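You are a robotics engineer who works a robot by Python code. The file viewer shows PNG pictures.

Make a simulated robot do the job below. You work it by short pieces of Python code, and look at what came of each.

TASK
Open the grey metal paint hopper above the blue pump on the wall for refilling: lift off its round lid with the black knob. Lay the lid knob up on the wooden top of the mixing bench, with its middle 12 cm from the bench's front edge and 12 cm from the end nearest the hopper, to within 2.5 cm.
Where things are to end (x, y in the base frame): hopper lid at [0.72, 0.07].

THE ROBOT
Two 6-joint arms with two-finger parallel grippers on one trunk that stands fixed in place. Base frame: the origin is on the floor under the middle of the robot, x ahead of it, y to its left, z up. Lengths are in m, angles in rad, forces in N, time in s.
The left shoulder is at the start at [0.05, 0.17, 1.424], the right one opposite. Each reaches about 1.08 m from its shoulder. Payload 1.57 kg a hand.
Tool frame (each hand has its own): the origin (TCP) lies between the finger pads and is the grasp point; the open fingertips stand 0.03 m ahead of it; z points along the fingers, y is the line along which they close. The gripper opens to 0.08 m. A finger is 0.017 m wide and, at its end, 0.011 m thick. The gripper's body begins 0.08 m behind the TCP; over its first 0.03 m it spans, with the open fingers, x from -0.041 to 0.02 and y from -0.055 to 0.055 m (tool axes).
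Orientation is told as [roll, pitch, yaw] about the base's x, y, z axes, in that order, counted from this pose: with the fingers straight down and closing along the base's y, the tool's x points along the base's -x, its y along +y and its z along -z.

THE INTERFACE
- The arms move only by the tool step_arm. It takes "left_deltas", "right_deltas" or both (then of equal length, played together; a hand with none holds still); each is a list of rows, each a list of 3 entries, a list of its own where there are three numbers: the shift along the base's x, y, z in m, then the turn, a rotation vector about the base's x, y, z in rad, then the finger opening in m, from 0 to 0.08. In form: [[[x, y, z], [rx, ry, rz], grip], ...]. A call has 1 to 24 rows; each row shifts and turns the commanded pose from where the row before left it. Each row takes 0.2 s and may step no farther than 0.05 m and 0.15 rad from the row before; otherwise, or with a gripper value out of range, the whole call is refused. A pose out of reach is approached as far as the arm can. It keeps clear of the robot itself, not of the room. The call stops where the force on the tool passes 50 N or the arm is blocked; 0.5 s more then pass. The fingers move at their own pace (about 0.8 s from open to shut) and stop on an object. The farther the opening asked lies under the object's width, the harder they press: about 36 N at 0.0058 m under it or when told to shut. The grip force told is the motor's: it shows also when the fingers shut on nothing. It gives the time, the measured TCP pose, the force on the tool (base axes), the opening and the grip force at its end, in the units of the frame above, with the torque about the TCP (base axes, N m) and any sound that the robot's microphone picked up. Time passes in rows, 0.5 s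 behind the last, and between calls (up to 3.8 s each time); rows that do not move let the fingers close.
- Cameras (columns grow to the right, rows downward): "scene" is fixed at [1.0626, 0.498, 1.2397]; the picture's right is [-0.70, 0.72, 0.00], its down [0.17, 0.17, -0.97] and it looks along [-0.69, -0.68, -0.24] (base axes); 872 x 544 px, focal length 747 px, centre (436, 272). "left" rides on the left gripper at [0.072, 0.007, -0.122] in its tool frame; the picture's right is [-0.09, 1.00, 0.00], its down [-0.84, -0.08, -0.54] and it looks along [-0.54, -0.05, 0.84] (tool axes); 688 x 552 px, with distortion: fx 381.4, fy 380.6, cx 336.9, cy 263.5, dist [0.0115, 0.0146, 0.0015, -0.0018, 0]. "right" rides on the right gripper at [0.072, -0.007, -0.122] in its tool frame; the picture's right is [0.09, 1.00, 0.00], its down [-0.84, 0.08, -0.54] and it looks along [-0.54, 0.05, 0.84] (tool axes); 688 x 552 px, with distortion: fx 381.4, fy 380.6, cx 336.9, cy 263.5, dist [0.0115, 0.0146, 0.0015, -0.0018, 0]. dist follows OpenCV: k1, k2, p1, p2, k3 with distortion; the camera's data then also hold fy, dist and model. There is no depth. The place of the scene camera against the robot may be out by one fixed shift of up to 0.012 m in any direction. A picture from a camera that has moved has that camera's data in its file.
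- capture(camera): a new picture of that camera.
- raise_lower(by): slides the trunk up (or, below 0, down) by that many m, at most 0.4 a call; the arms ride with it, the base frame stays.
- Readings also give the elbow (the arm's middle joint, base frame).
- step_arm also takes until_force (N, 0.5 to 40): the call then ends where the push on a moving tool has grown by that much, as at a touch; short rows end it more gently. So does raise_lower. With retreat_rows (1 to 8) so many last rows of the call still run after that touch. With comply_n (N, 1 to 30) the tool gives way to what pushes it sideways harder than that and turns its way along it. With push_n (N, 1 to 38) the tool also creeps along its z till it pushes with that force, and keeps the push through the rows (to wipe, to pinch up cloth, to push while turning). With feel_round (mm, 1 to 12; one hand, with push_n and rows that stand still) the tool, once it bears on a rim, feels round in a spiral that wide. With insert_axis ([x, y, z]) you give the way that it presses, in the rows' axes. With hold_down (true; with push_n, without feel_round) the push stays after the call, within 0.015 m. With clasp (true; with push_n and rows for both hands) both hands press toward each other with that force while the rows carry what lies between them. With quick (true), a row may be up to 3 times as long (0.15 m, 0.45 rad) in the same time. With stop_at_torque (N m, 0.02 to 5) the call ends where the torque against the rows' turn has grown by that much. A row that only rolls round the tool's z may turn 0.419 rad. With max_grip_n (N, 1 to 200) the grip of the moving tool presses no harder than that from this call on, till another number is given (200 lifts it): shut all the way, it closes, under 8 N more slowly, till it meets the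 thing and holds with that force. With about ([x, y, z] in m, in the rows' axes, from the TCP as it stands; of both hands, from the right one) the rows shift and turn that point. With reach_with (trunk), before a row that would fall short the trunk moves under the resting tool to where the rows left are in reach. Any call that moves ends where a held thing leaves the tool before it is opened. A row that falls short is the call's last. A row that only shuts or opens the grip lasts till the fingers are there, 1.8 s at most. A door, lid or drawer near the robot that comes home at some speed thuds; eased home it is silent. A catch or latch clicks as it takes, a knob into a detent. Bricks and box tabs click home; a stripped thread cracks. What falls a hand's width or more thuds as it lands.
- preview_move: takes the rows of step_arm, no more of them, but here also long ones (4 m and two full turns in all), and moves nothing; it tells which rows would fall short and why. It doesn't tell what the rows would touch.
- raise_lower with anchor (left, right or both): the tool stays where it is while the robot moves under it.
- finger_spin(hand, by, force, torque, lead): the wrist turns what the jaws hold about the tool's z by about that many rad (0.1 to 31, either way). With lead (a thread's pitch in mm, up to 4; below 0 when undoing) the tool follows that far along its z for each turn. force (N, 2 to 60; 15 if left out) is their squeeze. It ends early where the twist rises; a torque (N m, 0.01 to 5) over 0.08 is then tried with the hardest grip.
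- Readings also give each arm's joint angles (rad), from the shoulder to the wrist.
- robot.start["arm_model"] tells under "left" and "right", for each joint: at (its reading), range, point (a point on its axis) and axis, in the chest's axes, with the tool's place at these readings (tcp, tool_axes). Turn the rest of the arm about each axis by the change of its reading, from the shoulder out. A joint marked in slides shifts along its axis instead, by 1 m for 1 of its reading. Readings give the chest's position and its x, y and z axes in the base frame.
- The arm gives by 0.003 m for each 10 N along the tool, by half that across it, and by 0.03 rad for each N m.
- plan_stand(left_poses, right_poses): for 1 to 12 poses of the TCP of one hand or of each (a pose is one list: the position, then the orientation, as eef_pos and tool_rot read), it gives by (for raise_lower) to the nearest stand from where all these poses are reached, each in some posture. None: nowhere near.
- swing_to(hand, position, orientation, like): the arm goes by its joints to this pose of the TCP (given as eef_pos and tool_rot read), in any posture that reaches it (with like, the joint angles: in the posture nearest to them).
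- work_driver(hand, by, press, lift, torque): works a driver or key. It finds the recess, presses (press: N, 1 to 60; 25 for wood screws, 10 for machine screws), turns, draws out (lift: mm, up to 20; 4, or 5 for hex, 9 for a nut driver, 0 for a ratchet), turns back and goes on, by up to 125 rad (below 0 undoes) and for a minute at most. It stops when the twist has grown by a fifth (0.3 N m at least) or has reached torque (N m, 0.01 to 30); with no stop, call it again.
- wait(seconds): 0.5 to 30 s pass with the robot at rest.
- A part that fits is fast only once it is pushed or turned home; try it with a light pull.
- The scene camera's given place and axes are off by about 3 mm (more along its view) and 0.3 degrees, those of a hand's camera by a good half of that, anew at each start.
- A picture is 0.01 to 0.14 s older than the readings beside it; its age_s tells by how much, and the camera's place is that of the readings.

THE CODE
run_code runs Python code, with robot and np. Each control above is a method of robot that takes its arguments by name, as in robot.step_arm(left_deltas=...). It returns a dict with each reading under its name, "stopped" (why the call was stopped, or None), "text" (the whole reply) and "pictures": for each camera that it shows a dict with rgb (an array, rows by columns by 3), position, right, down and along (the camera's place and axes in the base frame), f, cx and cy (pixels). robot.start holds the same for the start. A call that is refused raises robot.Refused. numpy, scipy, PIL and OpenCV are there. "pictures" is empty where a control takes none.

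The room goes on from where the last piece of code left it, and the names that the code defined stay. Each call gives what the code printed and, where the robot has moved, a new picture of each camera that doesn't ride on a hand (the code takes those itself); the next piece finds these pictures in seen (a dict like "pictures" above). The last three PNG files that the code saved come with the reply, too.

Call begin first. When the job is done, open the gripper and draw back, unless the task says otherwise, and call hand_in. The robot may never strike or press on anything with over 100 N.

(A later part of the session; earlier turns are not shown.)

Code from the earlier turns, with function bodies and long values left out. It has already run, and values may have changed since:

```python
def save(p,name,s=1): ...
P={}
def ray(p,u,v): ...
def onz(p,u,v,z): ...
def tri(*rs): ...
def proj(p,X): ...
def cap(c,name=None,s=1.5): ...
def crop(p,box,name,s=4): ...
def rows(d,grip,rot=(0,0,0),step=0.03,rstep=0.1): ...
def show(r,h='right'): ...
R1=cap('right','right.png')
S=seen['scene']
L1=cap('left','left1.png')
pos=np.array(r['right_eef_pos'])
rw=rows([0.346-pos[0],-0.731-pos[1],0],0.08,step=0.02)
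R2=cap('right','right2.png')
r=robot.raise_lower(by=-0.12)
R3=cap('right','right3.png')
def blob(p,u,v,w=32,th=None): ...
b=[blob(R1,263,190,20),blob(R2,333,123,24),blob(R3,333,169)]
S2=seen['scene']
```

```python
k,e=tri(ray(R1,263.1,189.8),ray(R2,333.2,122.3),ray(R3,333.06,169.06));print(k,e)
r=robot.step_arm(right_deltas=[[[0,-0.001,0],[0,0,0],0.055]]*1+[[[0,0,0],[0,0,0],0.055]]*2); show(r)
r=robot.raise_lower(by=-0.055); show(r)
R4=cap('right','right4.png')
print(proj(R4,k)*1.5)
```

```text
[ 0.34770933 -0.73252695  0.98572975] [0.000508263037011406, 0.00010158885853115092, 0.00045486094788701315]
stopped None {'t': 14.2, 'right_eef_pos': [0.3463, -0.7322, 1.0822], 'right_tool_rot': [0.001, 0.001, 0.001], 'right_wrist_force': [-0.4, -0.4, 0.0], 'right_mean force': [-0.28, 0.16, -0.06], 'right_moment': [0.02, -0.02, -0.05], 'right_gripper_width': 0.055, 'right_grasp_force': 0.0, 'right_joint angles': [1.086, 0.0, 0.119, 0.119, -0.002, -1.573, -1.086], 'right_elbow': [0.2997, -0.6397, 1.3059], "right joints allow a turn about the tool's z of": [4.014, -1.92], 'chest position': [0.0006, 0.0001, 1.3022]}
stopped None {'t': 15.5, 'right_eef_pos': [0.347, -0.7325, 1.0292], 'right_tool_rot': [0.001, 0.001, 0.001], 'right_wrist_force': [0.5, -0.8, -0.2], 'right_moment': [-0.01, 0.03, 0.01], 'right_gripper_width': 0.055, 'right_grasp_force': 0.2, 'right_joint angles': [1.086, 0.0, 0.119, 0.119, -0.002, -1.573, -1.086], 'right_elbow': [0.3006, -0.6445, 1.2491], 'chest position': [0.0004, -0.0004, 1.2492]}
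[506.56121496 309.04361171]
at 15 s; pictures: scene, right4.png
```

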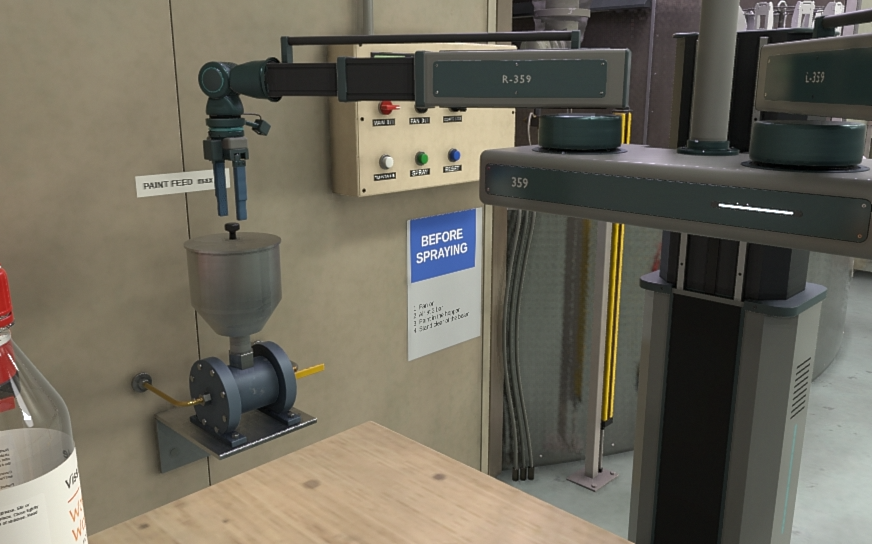

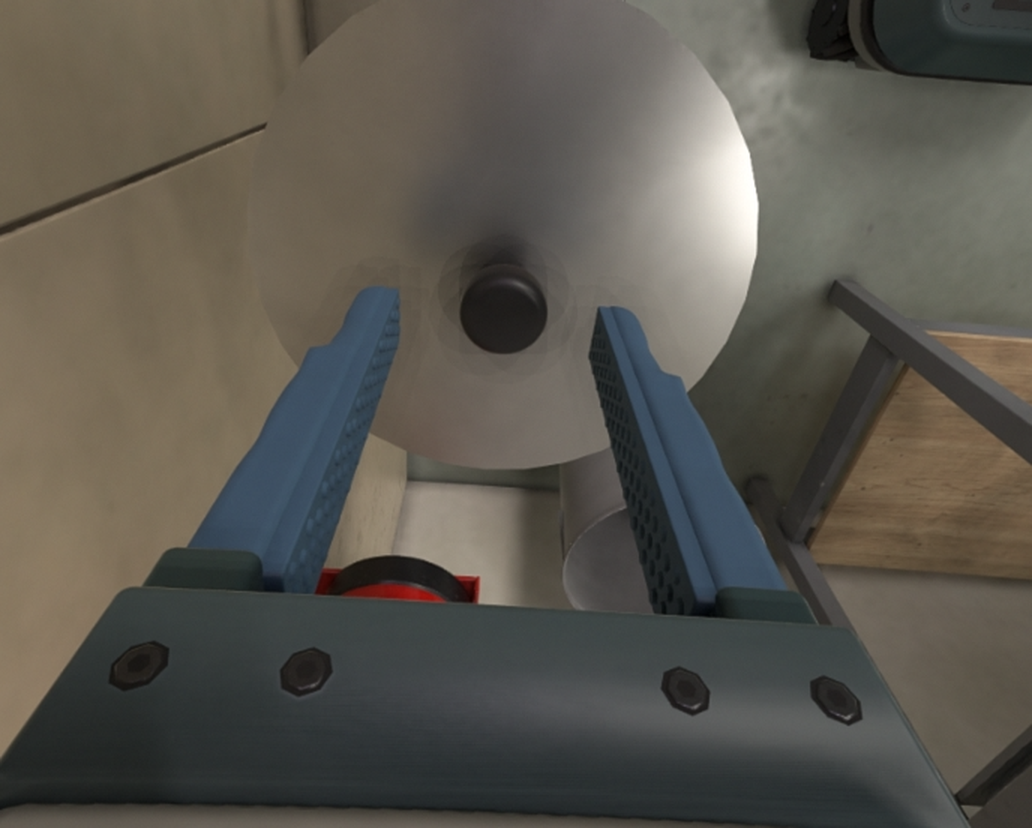

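```python
r=robot.step_arm(right_deltas=[[[0.0003,0.0018,0],[0,0,0],0.055]]); show(r)
r=robot.raise_lower(by=-0.034,until_force=5); show(r)
R5=cap('right','right5.png')
S5=cap('scene'); crop(S5,(180,180,290,270),'a.png',8)
```

```text
stopped None {'t': 16.2, 'right_eef_pos': [0.3482, -0.7306, 1.0272], 'right_tool_rot': [0.001, 0.001, 0.001], 'right_wrist_force': [0.3, -0.3, 0.3], 'right_moment': [0.0, 0.02, 0.0], 'right_gripper_width': 0.055, 'right_grasp_force': 0.0, 'right_joint angles': [1.084, 0.0, 0.117, 0.117, -0.002, -1.573, -1.084], 'right_elbow': [0.2991, -0.6418, 1.2503], "right joints allow a turn about the tool's z of": [4.014, -1.92], 'chest position': [0.0004, -0.0004, 1.2492]}
stopped None {'t': 18.8, 'right_eef_pos': [0.3462, -0.7301, 0.9933], 'right_tool_rot': [0.001, 0.001, 0.001], 'right_wrist_force': [0.2, -0.9, -0.2], 'right_moment': [0.03, 0.02, -0.04], 'right_gripper_width': 0.055, 'right_grasp_force': 0.1, 'right_joint angles': [1.084, 0.0, 0.117, 0.117, -0.002, -1.573, -1.084], 'right_elbow': [0.3019, -0.6438, 1.2159], 'chest position': [0.0008, -0.0008, 1.2142]}
at 19 s; pictures: scene, right5.png, a.png
```

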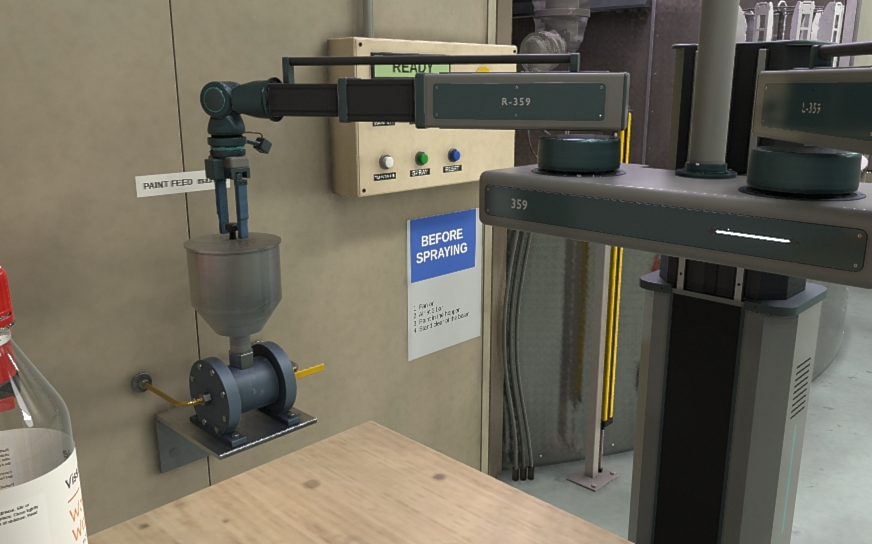

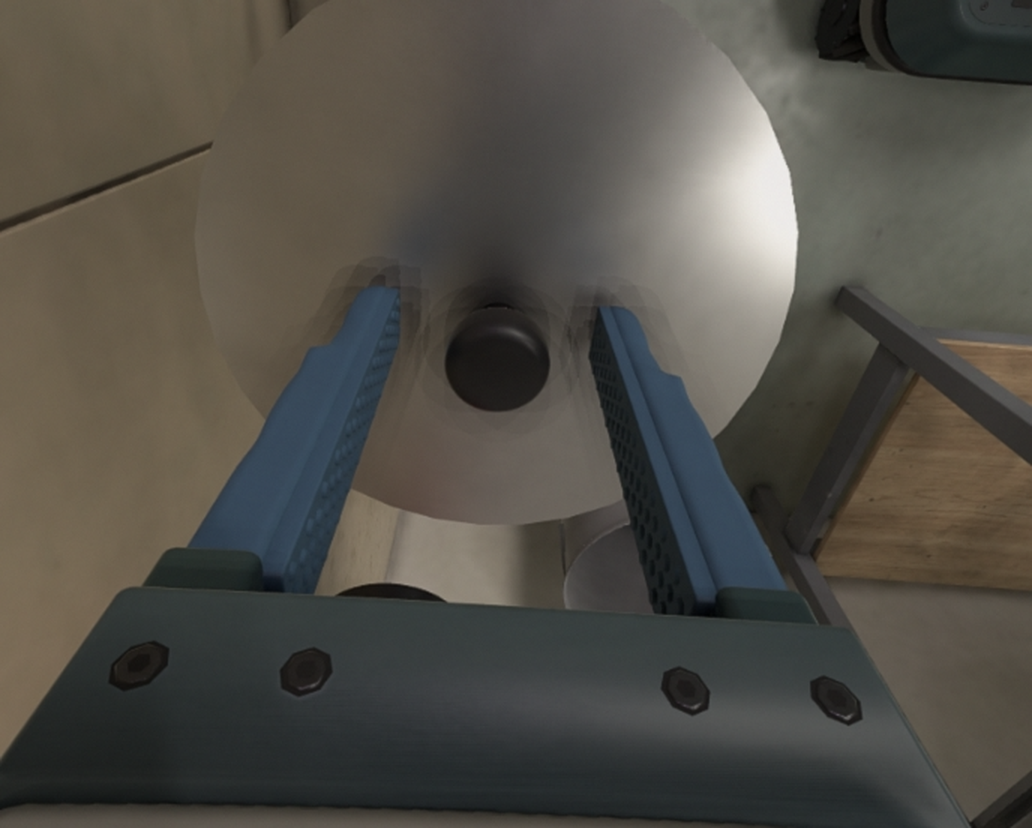

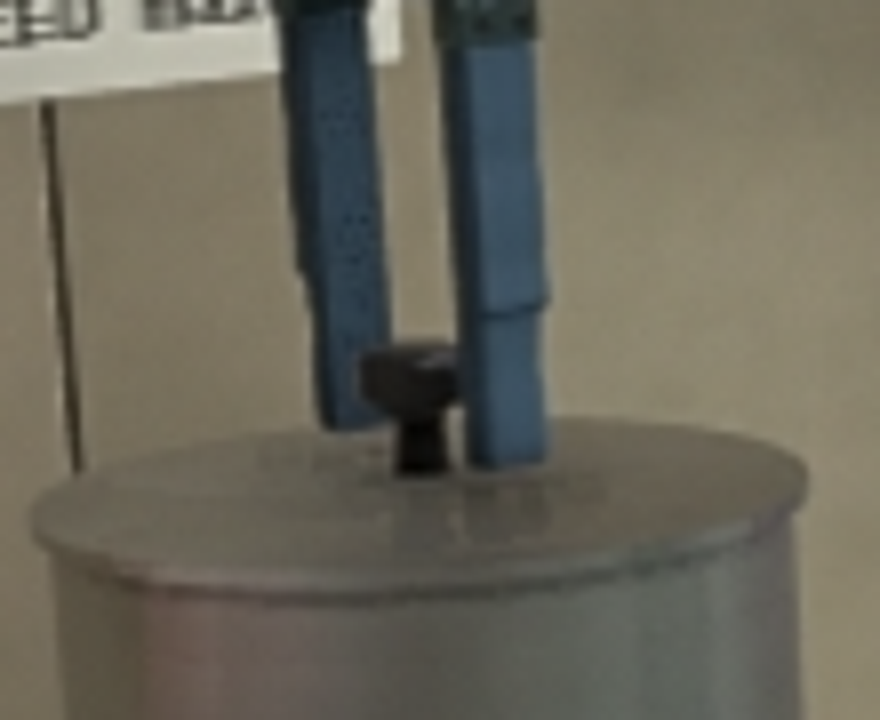

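```python
print(onz(R5,497.5/1.5-.33,359/1.5-.33,0.981), R5['position'])
r=robot.step_arm(right_deltas=[[[0.0012,0,0],[0,0,0],0.04]]+[[[0,0,0],[0,0,0],0.04]]*3); show(r)
r=robot.step_arm(right_deltas=[[[0,0,0],[0,0,0],0.0]]*4,max_grip_n=30); show(r)
r=robot.wait(seconds=1); show(r)
R6=cap('right','right6.png')
```

```text
[ 0.34836248 -0.73293367  0.981     ] [ 0.2743 -0.738   1.115 ]
stopped None {'t': 19.6, 'right_eef_pos': [0.3484, -0.7315, 0.9941], 'right_tool_rot': [0.001, 0.003, 0.001], 'right_wrist_force': [0.0, 0.1, 0.3], 'right_mean force': [0.42, 0.02, 0.01], 'right_moment': [-0.01, -0.03, 0.0], 'right_gripper_width': 0.04, 'right_grasp_force': 0.0, 'right_joint angles': [1.082, 0.0, 0.119, 0.119, -0.002, -1.574, -1.082], 'right_elbow': [0.3005, -0.6457, 1.2166], "right joints allow a turn about the tool's z of": [4.014, -1.92], 'chest position': [0.0008, -0.0008, 1.2143]}
stopped None {'t': 21.4, 'right_eef_pos': [0.3485, -0.7288, 0.9937], 'right_tool_rot': [0.001, 0.001, 0.001], 'right_wrist_force': [-1.1, 1.7, 0.6], 'right_mean force': [-0.04, 1.01, 0.11], 'right_moment': [0.06, 0.02, -0.03], 'right_gripper_width': 0.0267, 'right_grasp_force': 28.9, 'right_joint angles': [1.082, 0.0, 0.117, 0.117, 0.0, -1.573, -1.082], 'right_elbow': [0.3021, -0.6424, 1.2163], "right joints allow a turn about the tool's z of": [4.014, -1.92], 'chest position': [0.0007, -0.0007, 1.2143]}
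stopped None {'t': 22.4, 'right_eef_pos': [0.3485, -0.7288, 0.9938], 'right_tool_rot': [0.001, 0.001, 0.001], 'right_wrist_force': [-0.4, 1.4, -0.2], 'right_mean force': [-1.04, 1.88, -0.09], 'right_moment': [0.02, 0.04, -0.04], 'right_gripper_width': 0.0267, 'right_grasp_force': 28.1, 'right_joint angles': [1.082, 0.0, 0.117, 0.117, 0.0, -1.573, -1.082], 'right_elbow': [0.3021, -0.6424, 1.2163], 'chest position': [0.0007, -0.0007, 1.2143]}
at 22 s; pictures: scene, right6.png
```

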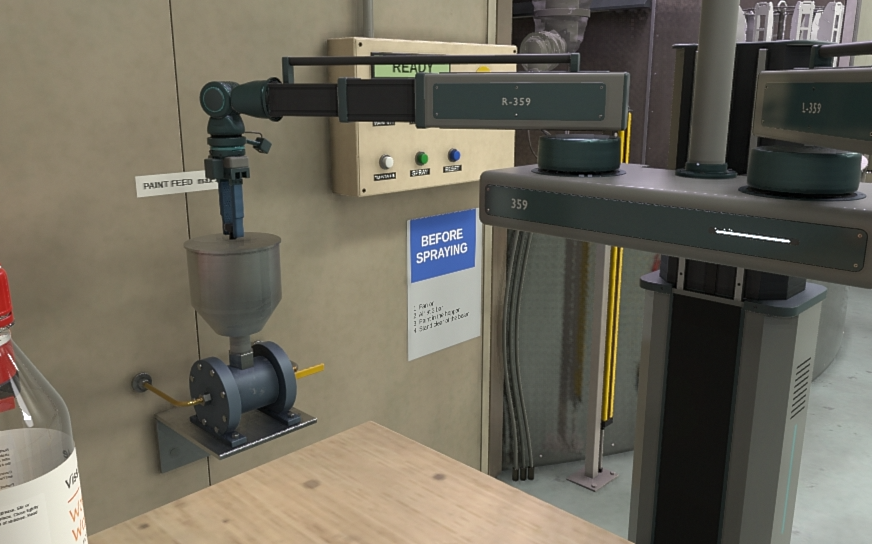

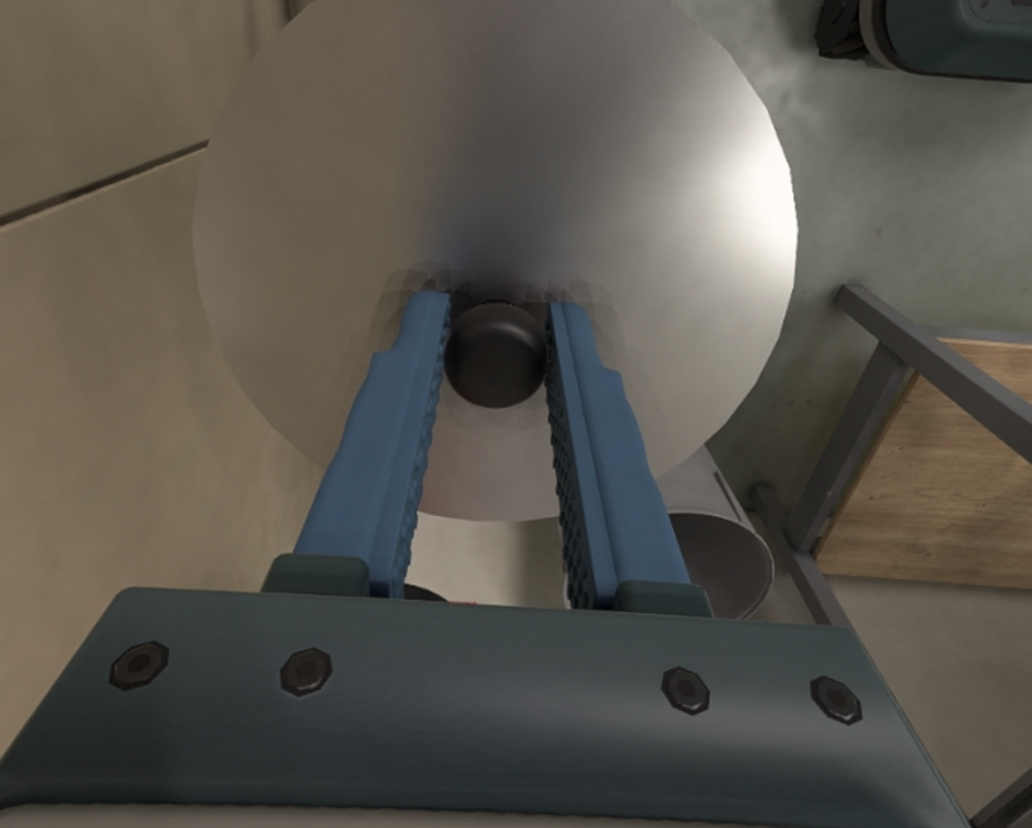

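```python
r=robot.raise_lower(by=0.02,until_force=15); show(r)
r=robot.wait(seconds=1); show(r)
R7=cap('right','right7.png')
S7=cap('scene'); crop(S7,(170,170,300,280),'a.png',7)
```

```text
stopped None {'t': 24.3, 'right_eef_pos': [0.3493, -0.7298, 1.013], 'right_tool_rot': [0.001, 0.0, 0.001], 'right_wrist_force': [0.8, 0.3, -1.0], 'right_moment': [-0.03, -0.01, 0.03], 'right_gripper_width': 0.0267, 'right_grasp_force': 29.2, 'right_joint angles': [1.082, 0.0, 0.117, 0.117, 0.0, -1.573, -1.082], 'right_elbow': [0.2979, -0.6403, 1.2327], 'chest position': [0.001, 0.0007, 1.235]}
stopped None {'t': 25.3, 'right_eef_pos': [0.3493, -0.7298, 1.0128], 'right_tool_rot': [0.001, 0.0, 0.001], 'right_wrist_force': [-0.7, 0.2, -1.7], 'right_mean force': [0.25, 0.06, -1.51], 'right_moment': [0.02, -0.02, -0.01], 'right_gripper_width': 0.0267, 'right_grasp_force': 28.4, 'right_joint angles': [1.082, 0.0, 0.117, 0.117, 0.0, -1.573, -1.082], 'right_elbow': [0.2979, -0.6403, 1.2327], 'chest position': [0.001, 0.0008, 1.2348]}
at 25 s; pictures: scene, right7.png, a.png
```

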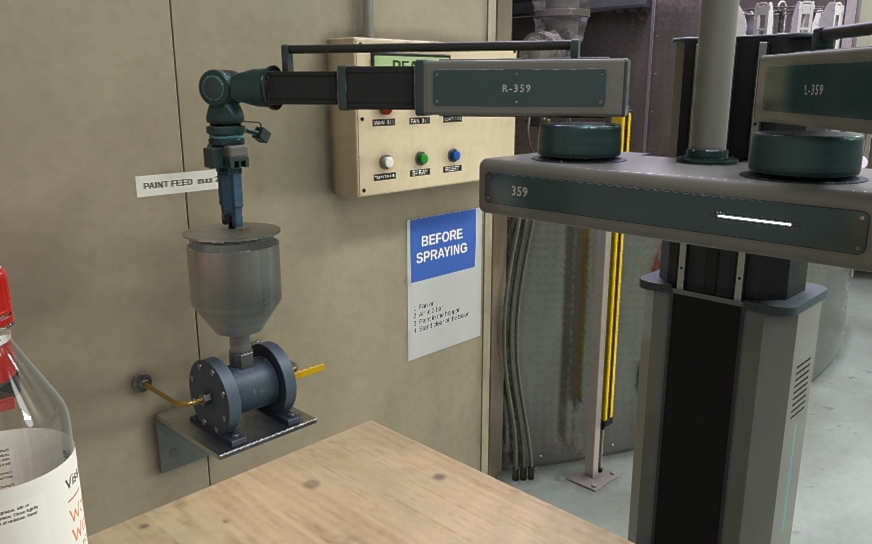

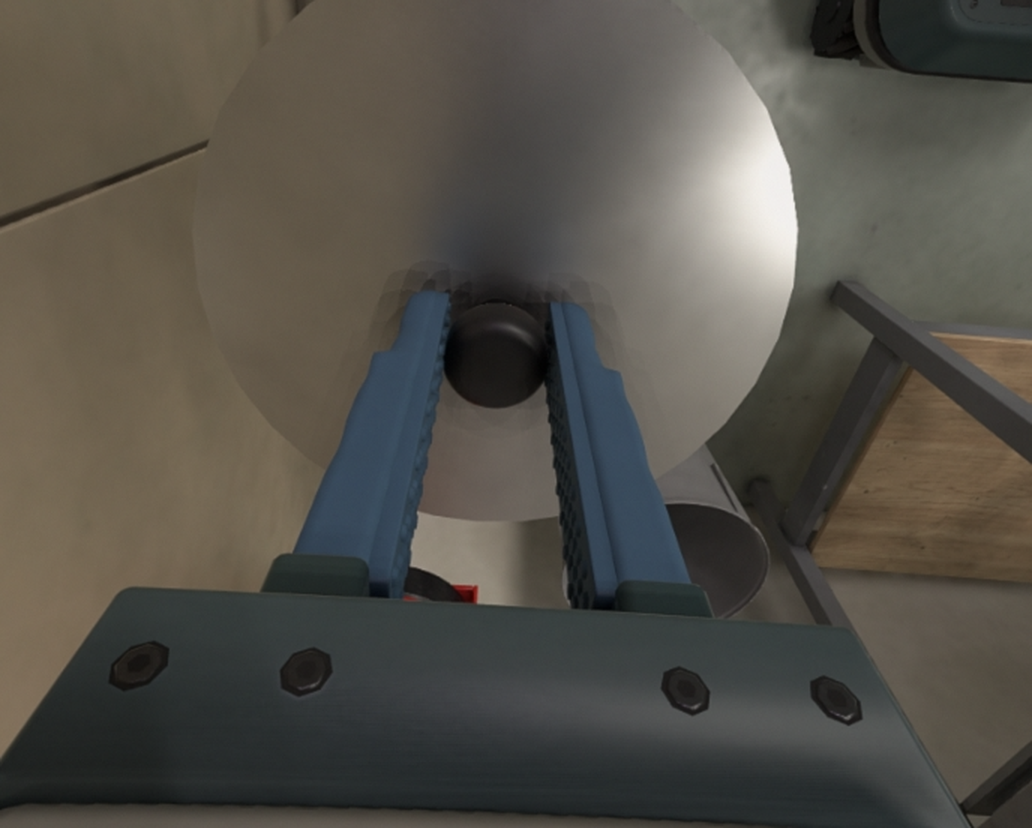

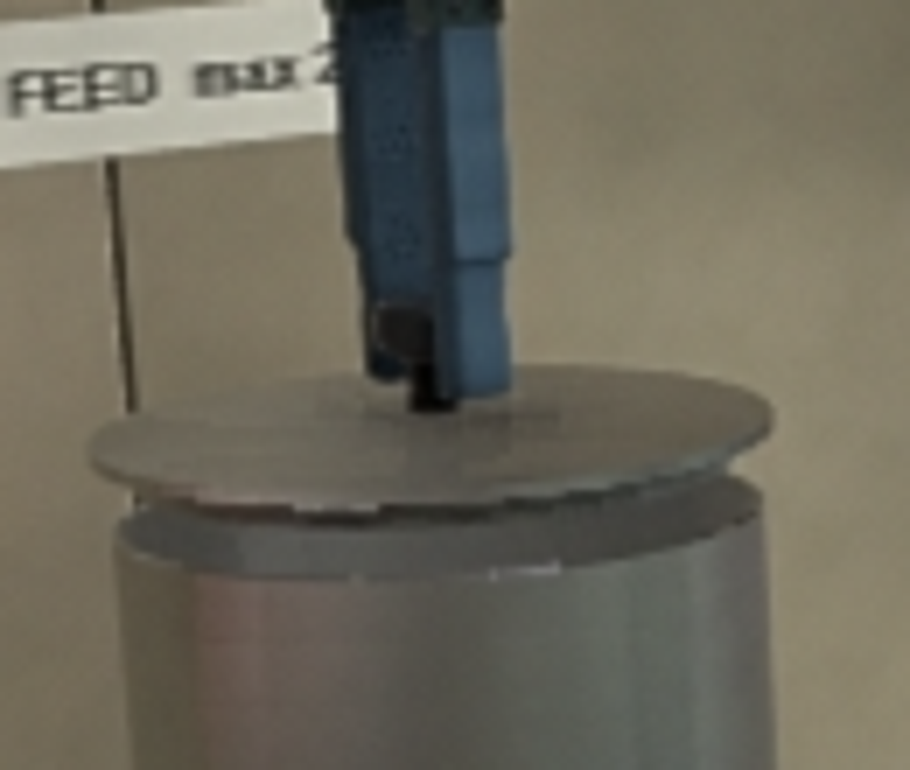

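```python
r=robot.raise_lower(by=0.05,until_force=10); show(r)
S8=cap('scene'); crop(S8,(170,150,300,280),'a.png',7)
pos=np.array(r['right_eef_pos'])
d=np.array([0.72-pos[0],0.07-pos[1],0])
print(robot.preview_move(right_deltas=[[d.tolist(),[0,0,0],0.0]])['text'])
```

```text
stopped None {'t': 28.9, 'right_eef_pos': [0.3486, -0.7307, 1.0659], 'right_tool_rot': [0.001, 0.0, 0.001], 'right_wrist_force': [-0.4, -0.2, -1.1], 'right_moment': [0.03, 0.02, 0.03], 'right_gripper_width': 0.0267, 'right_grasp_force': 28.6, 'right_joint angles': [1.082, 0.0, 0.117, 0.117, 0.0, -1.573, -1.082], 'right_elbow': [0.3001, -0.6434, 1.2852], 'chest position': [-0.0002, -0.0011, 1.2847]}
every row is in reach
at 29 s; pictures: scene, a.png
```

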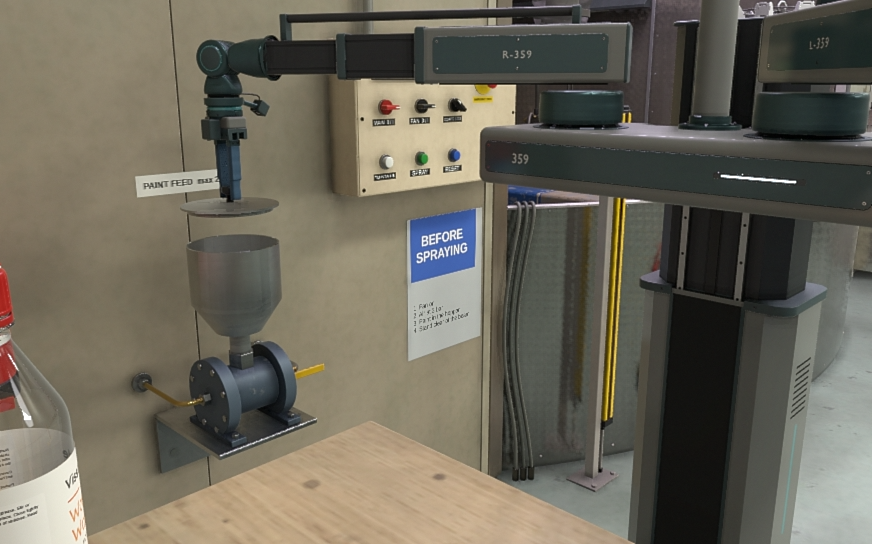

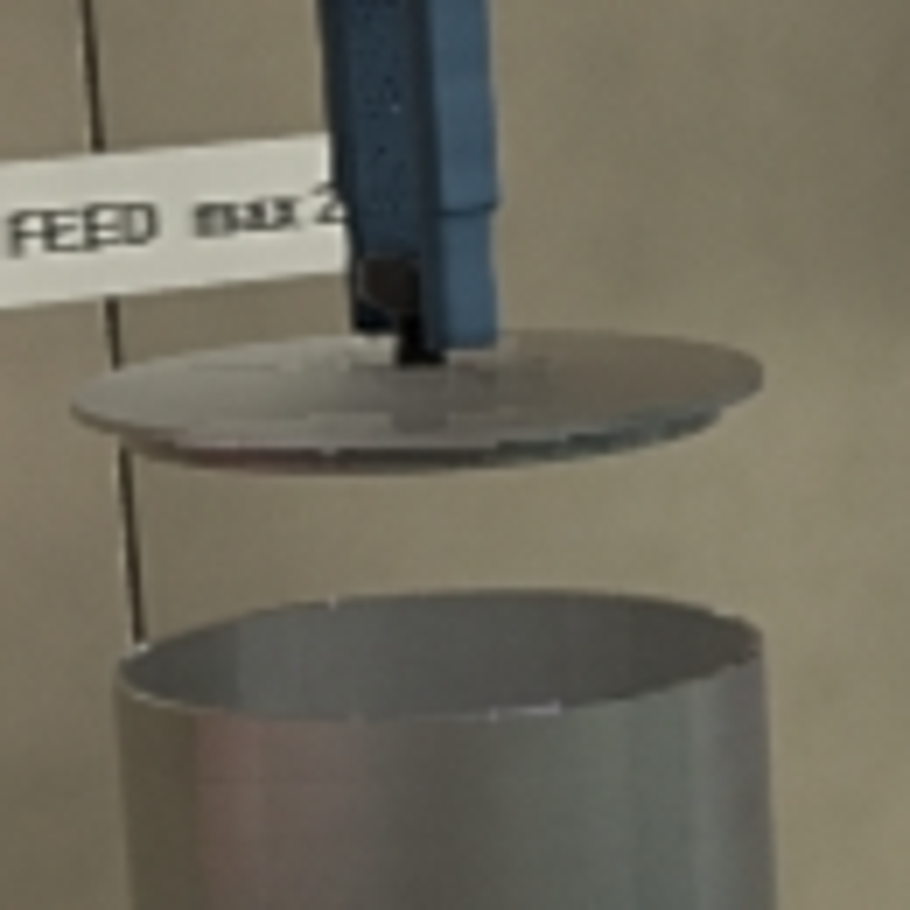

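```python
def smooth(d,grip,n=24):
    s=np.linspace(0,1,n+1); s=3*s**2-2*s**3
    return [[(np.array(d)*w).tolist(),[0,0,0],grip] for w in np.diff(s)]
r=robot.step_arm(right_deltas=smooth(d/2,0.0,22)); show(r)
if r['stopped'] is None and r['right_gripper_width']>0.02:
    r=robot.step_arm(right_deltas=smooth(d/2,0.0,22)); show(r)
R8=cap('right','right8.png')
```

```text
stopped None {'t': 34.3, 'right_eef_pos': [0.5323, -0.3295, 1.0647], 'right_tool_rot': [0.001, 0.0, 0.001], 'right_wrist_force': [0.4, -0.2, -1.5], 'right_moment': [-0.02, -0.03, 0.02], 'right_gripper_width': 0.0267, 'right_grasp_force': 27.8, 'right_joint angles': [0.321, 0.0, 0.054, 0.054, 0.002, -1.571, -0.321], 'right_elbow': [0.4397, -0.3006, 1.2856], "right joints allow a turn about the tool's z of": [3.316, -2.618], 'chest position': [0.0019, -0.0002, 1.2836]}
stopped None {'t': 39.0, 'right_eef_pos': [0.7202, 0.0722, 1.0639], 'right_tool_rot': [-0.001, 0.001, 0.001], 'right_wrist_force': [-0.3, -0.4, -2.0], 'right_moment': [-0.01, 0.0, 0.01], 'right_gripper_width': 0.0267, 'right_grasp_force': 28.9, 'right_joint angles': [-0.344, 0.0, 0.155, 0.155, 0.002, -1.571, 0.344], 'right_elbow': [0.6236, 0.0359, 1.2862], "right joints allow a turn about the tool's z of": [2.618, -3.316], 'chest position': [0.0005, 0.0012, 1.2845]}
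at 39 s; pictures: scene, right8.png
```

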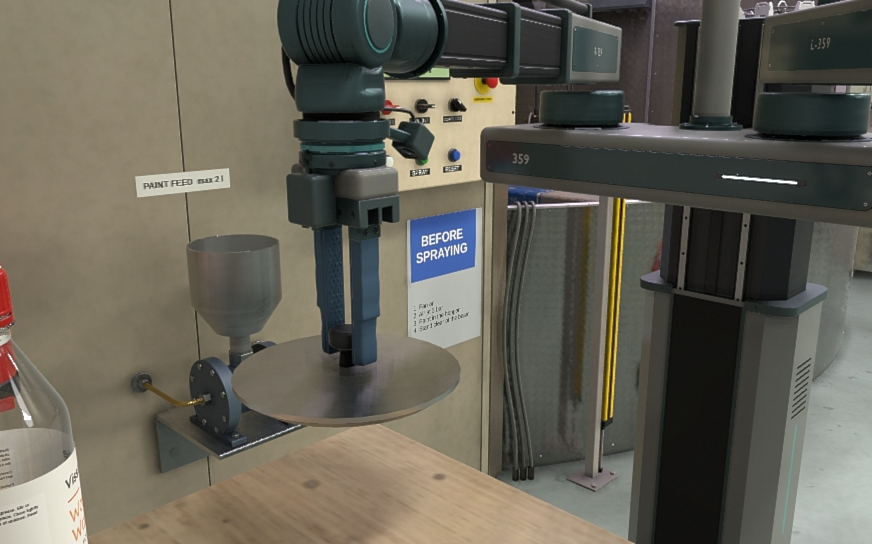

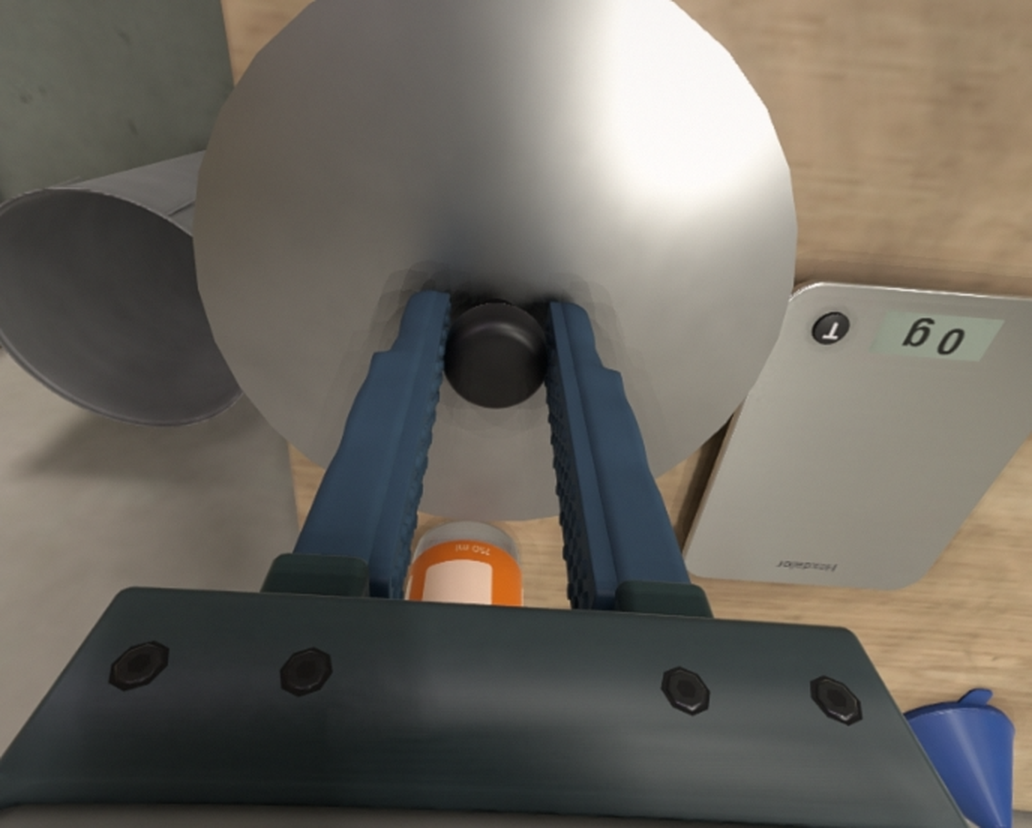

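```python
r=robot.raise_lower(by=-0.092); show(r)
pos=np.array(r['right_eef_pos'])
r=robot.step_arm(right_deltas=[[[0.72-pos[0],0.07-pos[1],0],[0,0,0],0.0],[[0,0,0],[0,0,0],0.0],[[0,0,0],[0,0,0],0.0]]); show(r)
R9=cap('right','right9.png')
L3=cap('left','left3.png',1)
```

```text
stopped None {'t': 40.6, 'right_eef_pos': [0.7194, 0.0709, 0.9714], 'right_tool_rot': [-0.001, 0.0, 0.001], 'right_wrist_force': [-0.1, 0.0, -0.7], 'right_moment': [0.02, -0.03, 0.0], 'right_gripper_width': 0.0267, 'right_grasp_force': 28.5, 'right_joint angles': [-0.344, 0.0, 0.155, 0.155, 0.002, -1.571, 0.344], 'right_elbow': [0.6265, 0.0357, 1.1922], 'chest position': [0.0016, 0.0005, 1.1931]}
stopped None {'t': 41.3, 'right_eef_pos': [0.7206, 0.0691, 0.9728], 'right_tool_rot': [-0.001, 0.001, 0.001], 'right_wrist_force': [0.6, 0.9, -2.1], 'right_mean force': [0.2, -0.23, -1.39], 'right_moment': [-0.01, -0.03, 0.01], 'right_gripper_width': 0.0267, 'right_grasp_force': 28.6, 'right_joint angles': [-0.342, 0.0, 0.155, 0.155, 0.002, -1.571, 0.342], 'right_elbow': [0.6242, 0.0349, 1.1934], "right joints allow a turn about the tool's z of": [2.618, -3.316], 'chest position': [0.0017, 0.0006, 1.1931]}
at 41 s; pictures: scene, right9.png, left3.png
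```

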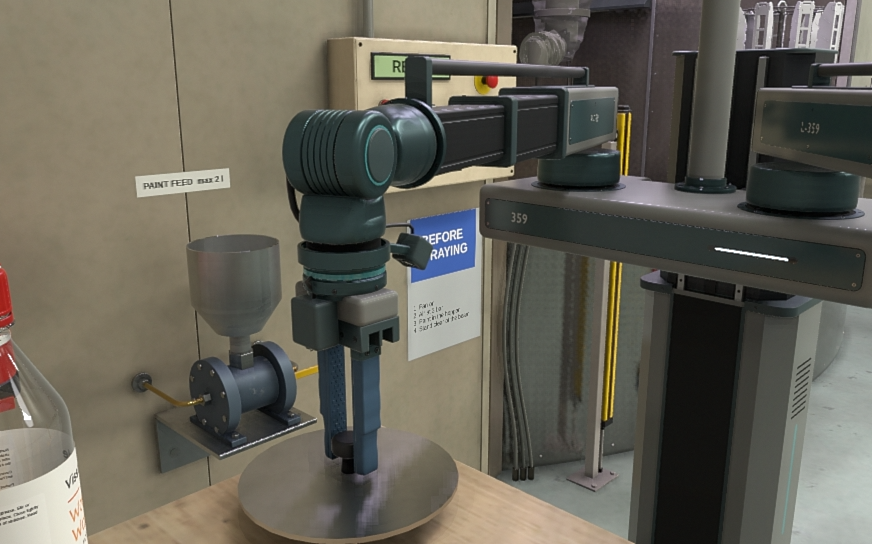

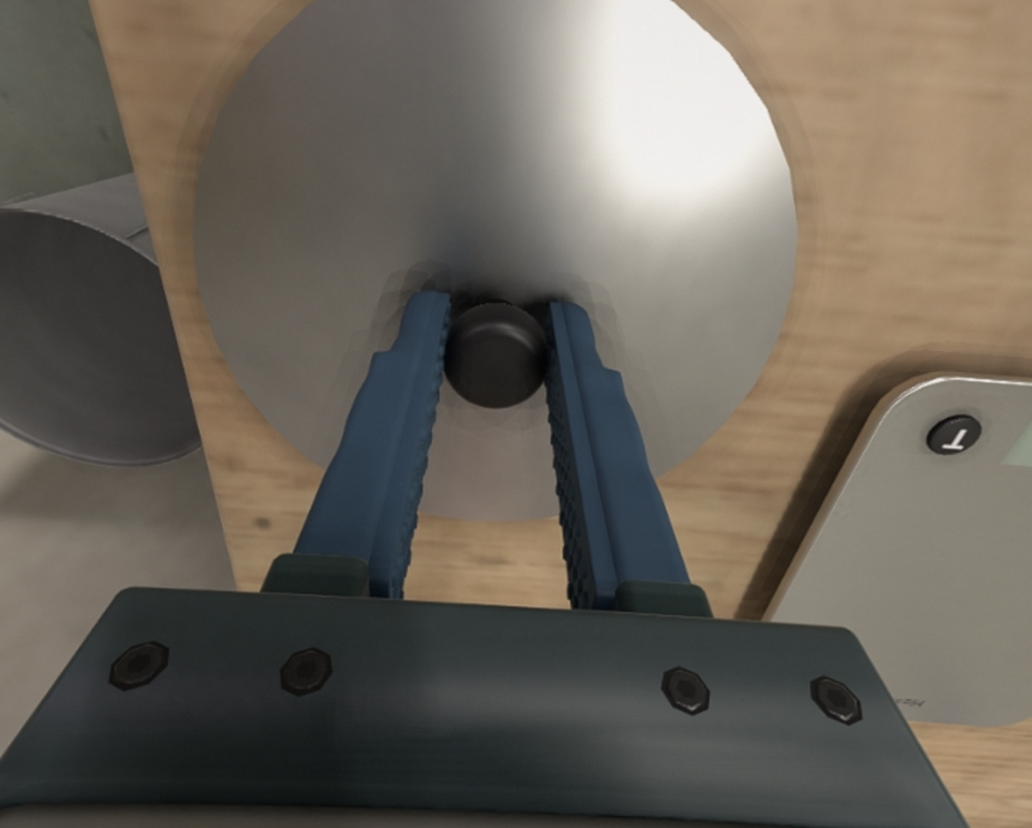

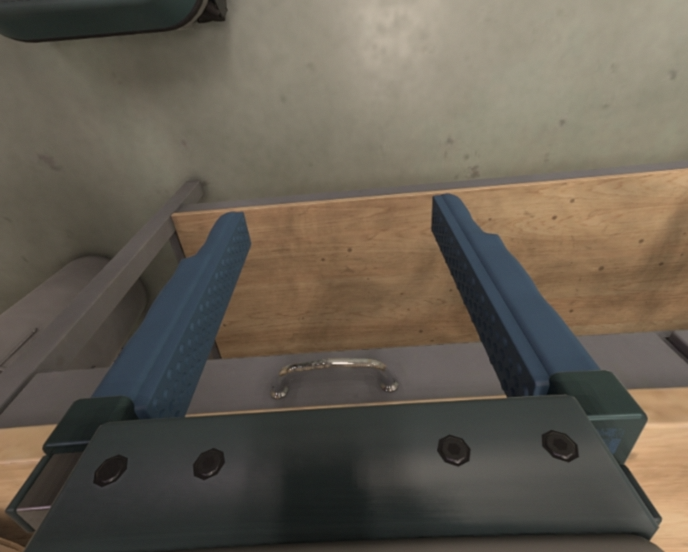

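```python
r=robot.raise_lower(by=-0.014,until_force=3); show(r)
for i in range(10):
    w=robot.wait(seconds=0.6); print(w['right_eef_pos'],w['right_mean force'])
    if w['right_mean force'][2]>0 or r['stopped']: break
    r=robot.raise_lower(by=-0.003,until_force=3); print(r['stopped'],r['right_wrist_force'])
R10=cap('right','right10.png')
```

```text
stopped None {'t': 42.9, 'right_eef_pos': [0.7199, 0.0715, 0.9579], 'right_tool_rot': [-0.001, 0.0, 0.001], 'right_wrist_force': [0.0, 0.1, -1.6], 'right_moment': [-0.05, 0.01, 0.03], 'right_gripper_width': 0.0267, 'right_grasp_force': 28.2, 'right_joint angles': [-0.344, 0.0, 0.155, 0.155, 0.002, -1.571, 0.344], 'right_elbow': [0.6253, 0.037, 1.1797], 'chest position': [0.0013, 0.0005, 1.1795]}
[0.7199, 0.0714, 0.9579] [-0.15, -0.1, -1.82]
None [-0.6, -0.2, -1.9]
[0.7221, 0.0697, 0.9545] [0.31, -0.44, -1.59]
the force on the tool changed by as much as was asked; the commanded pose is now the measured one [0.4, 0.2, -1.8]
[0.7209, 0.0699, 0.9512] [-0.2, -0.12, -1.53]
at 47 s; pictures: scene, right10.png
```

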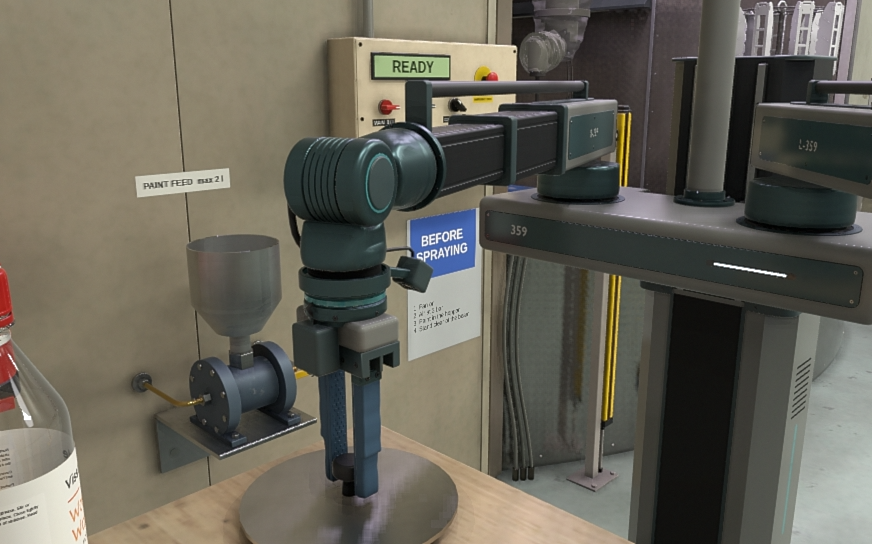

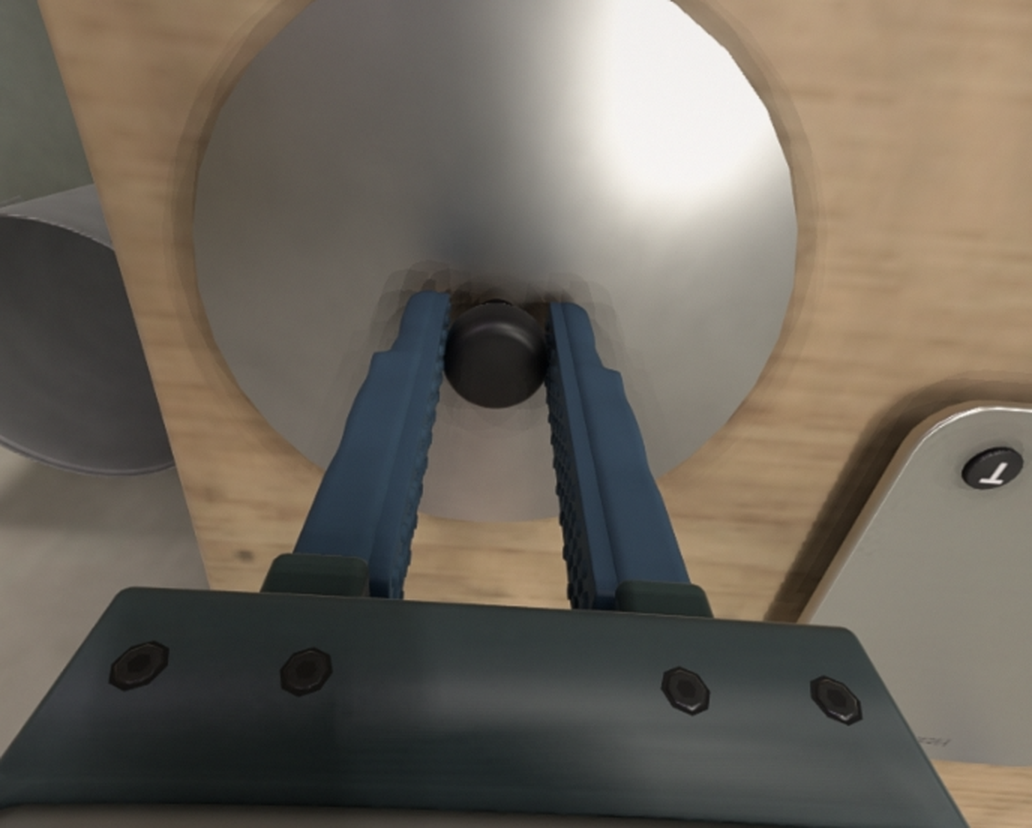

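```python
for i in range(8):
    r=robot.raise_lower(by=-0.001,until_force=5)
    w=robot.wait(seconds=0.8); print(r['stopped'],w['right_eef_pos'],w['right_mean force'],w['right_moment'])
    if w['right_mean force'][2]>-0.3: break
```

```text
None [0.7209, 0.0699, 0.9512] [0.31, -0.13, -1.43] [0.01, 0.0, -0.02]
the force on the tool changed by as much as was asked; the commanded pose is now the measured one [0.7213, 0.0699, 0.9515] [0.14, 0.06, -1.93] [0.0, -0.03, 0.01]
the force on the tool changed by as much as was asked; the commanded pose is now the measured one [0.7206, 0.069, 0.9523] [0.07, -0.41, -1.33] [-0.01, 0.0, 0.0]
the force on the tool changed by as much as was asked; the commanded pose is now the measured one [0.721, 0.0691, 0.9523] [-0.25, -0.19, -1.46] [-0.01, -0.01, -0.05]
the force on the tool changed by as much as was asked; the commanded pose is now the measured one [0.7215, 0.0692, 0.9516] [0.12, -0.08, -1.3] [0.04, -0.02, 0.0]
the force on the tool changed by as much as was asked; the commanded pose is now the measured one [0.7231, 0.0696, 0.9527] [0.25, 0.16, -1.6] [0.02, -0.04, -0.02]
the force on the tool changed by as much as was asked; the commanded pose is now the measured one [0.7235, 0.0696, 0.9527] [-0.12, -0.17, -1.75] [0.01, -0.03, 0.03]
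the force on the tool changed by as much as was asked; the commanded pose is now the measured one [0.7234, 0.0693, 0.9521] [-0.06, 0.28, -1.82] [-0.02, 0.04, 0.03]
at 60 s; pictures: scene
```

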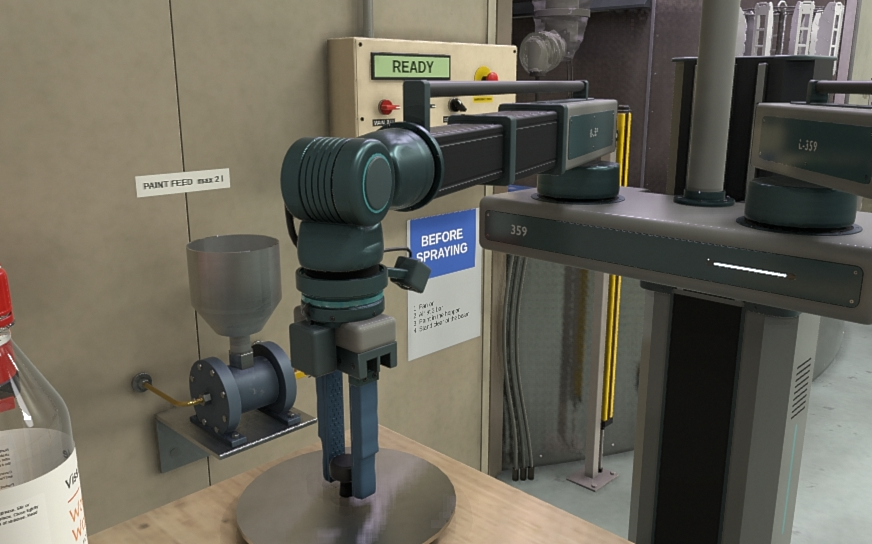

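```python
r=robot.raise_lower(by=-0.0015); print(r['text'])
w=robot.wait(seconds=1); print(w['right_eef_pos'],w['right_mean force'],w['right_moment'])
```

```text
t: 60.8
left_eef_pos: [0.3722, 0.4775, 0.9503]
left_tool_rot: [0.001, 0.002, 0.0]
left_wrist_force: [0.1, 0.5, -0.7]
left_moment: [-0.03, -0.02, 0.04]
left_gripper_width: 0.08
left_grasp_force: 0.0
left_joint angles: [0.761, 0.0, 0.016, 0.028, -0.002, -1.571, -0.761]
left_elbow: [0.3018, 0.411, 1.1697]
right_eef_pos: [0.7234, 0.0693, 0.9517]
right_tool_rot: [0.0, -0.003, -0.001]
right_wrist_force: [1.2, -0.5, 14.5]
right_moment: [0.01, -0.05, 0.02]
right_gripper_width: 0.0267
right_grasp_force: 28.3
right_joint angles: [-0.34, 0.0, 0.157, 0.157, 0.0, -1.569, 0.34]
right_elbow: [0.6288, 0.0364, 1.1718]
trunk travel left (down, up): [-0.677, 0.293]
chest position: [-0.0001, 0.0004, 1.1722]
chest axes: [[1.0, 0.0, 0.0], [0.0, 1.0, -0.0007], [0.0, 0.0007, 1.0]]
[0.7234, 0.0693, 0.9517] [1.84, 0.36, 19.39] [-0.04, -0.04, -0.01]
at 62 s; pictures: scene
```

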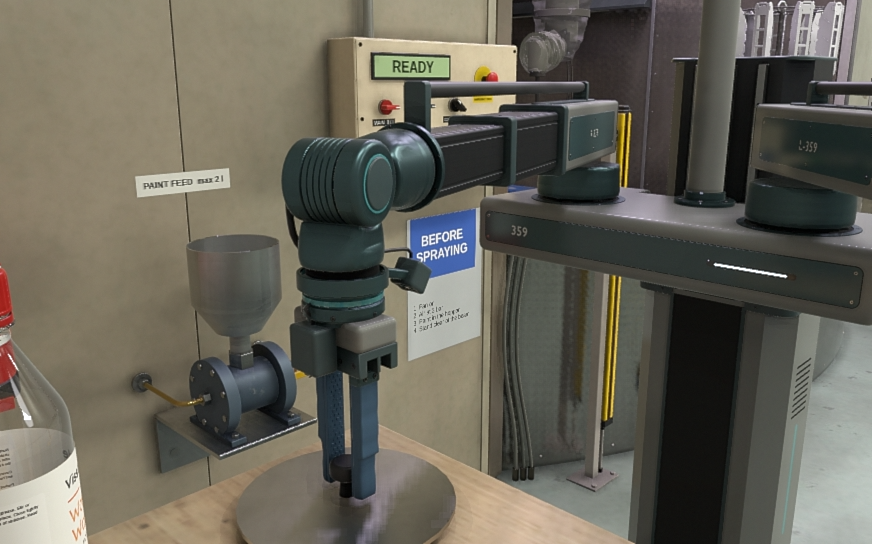

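```python
r=robot.step_arm(right_deltas=[[[0,0,0],[0,0,0],0.036],[[0,0,0],[0,0,0],0.036],[[0,0,0],[0,0,0],0.06],[[0,0,0],[0,0,0],0.08],[[0,0,0],[0,0,0],0.08]]); show(r)
if r['right_gripper_width']>0.06:
    r=robot.raise_lower(by=0.10); show(r)
    Ra=cap('right','ra.png')
    r=robot.raise_lower(by=0.14); show(r)
    Rb=cap('right','rb.png')
```

```text
stopped None {'t': 64.3, 'right_eef_pos': [0.7253, 0.0702, 0.9511], 'right_tool_rot': [-0.002, 0.003, 0.001], 'right_wrist_force': [0.4, 0.0, -0.6], 'right_mean force': [-0.26, -0.03, 3.54], 'right_moment': [0.02, -0.01, 0.01], 'right_gripper_width': 0.0799, 'right_grasp_force': 0.2, 'right_joint angles': [-0.34, 0.0, 0.157, 0.157, -0.002, -1.573, 0.34], 'right_elbow': [0.6295, 0.0377, 1.1715], "right joints allow a turn about the tool's z of": [2.618, -3.316], 'chest position': [0.0012, 0.0006, 1.1713]}
stopped None {'t': 66.0, 'right_eef_pos': [0.726, 0.0692, 1.0493], 'right_tool_rot': [-0.002, 0.003, 0.001], 'right_wrist_force': [-0.3, 0.5, 0.3], 'right_moment': [-0.03, -0.02, -0.01], 'right_gripper_width': 0.0799, 'right_grasp_force': 0.1, 'right_joint angles': [-0.34, 0.0, 0.157, 0.157, 0.0, -1.573, 0.34], 'right_elbow': [0.6308, 0.0342, 1.2713], 'chest position': [0.0018, 0.0014, 1.2732]}
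stopped None {'t': 68.1, 'right_eef_pos': [0.7252, 0.0699, 1.1894], 'right_tool_rot': [-0.002, 0.003, 0.001], 'right_wrist_force': [0.3, -0.1, -0.9], 'right_moment': [0.01, -0.03, -0.03], 'right_gripper_width': 0.0799, 'right_grasp_force': 0.1, 'right_joint angles': [-0.34, 0.0, 0.157, 0.157, -0.002, -1.571, 0.34], 'right_elbow': [0.6297, 0.0348, 1.4103], 'chest position': [0.0017, 0.0016, 1.4112]}
at 68 s; pictures: scene, ra.png, rb.png
```

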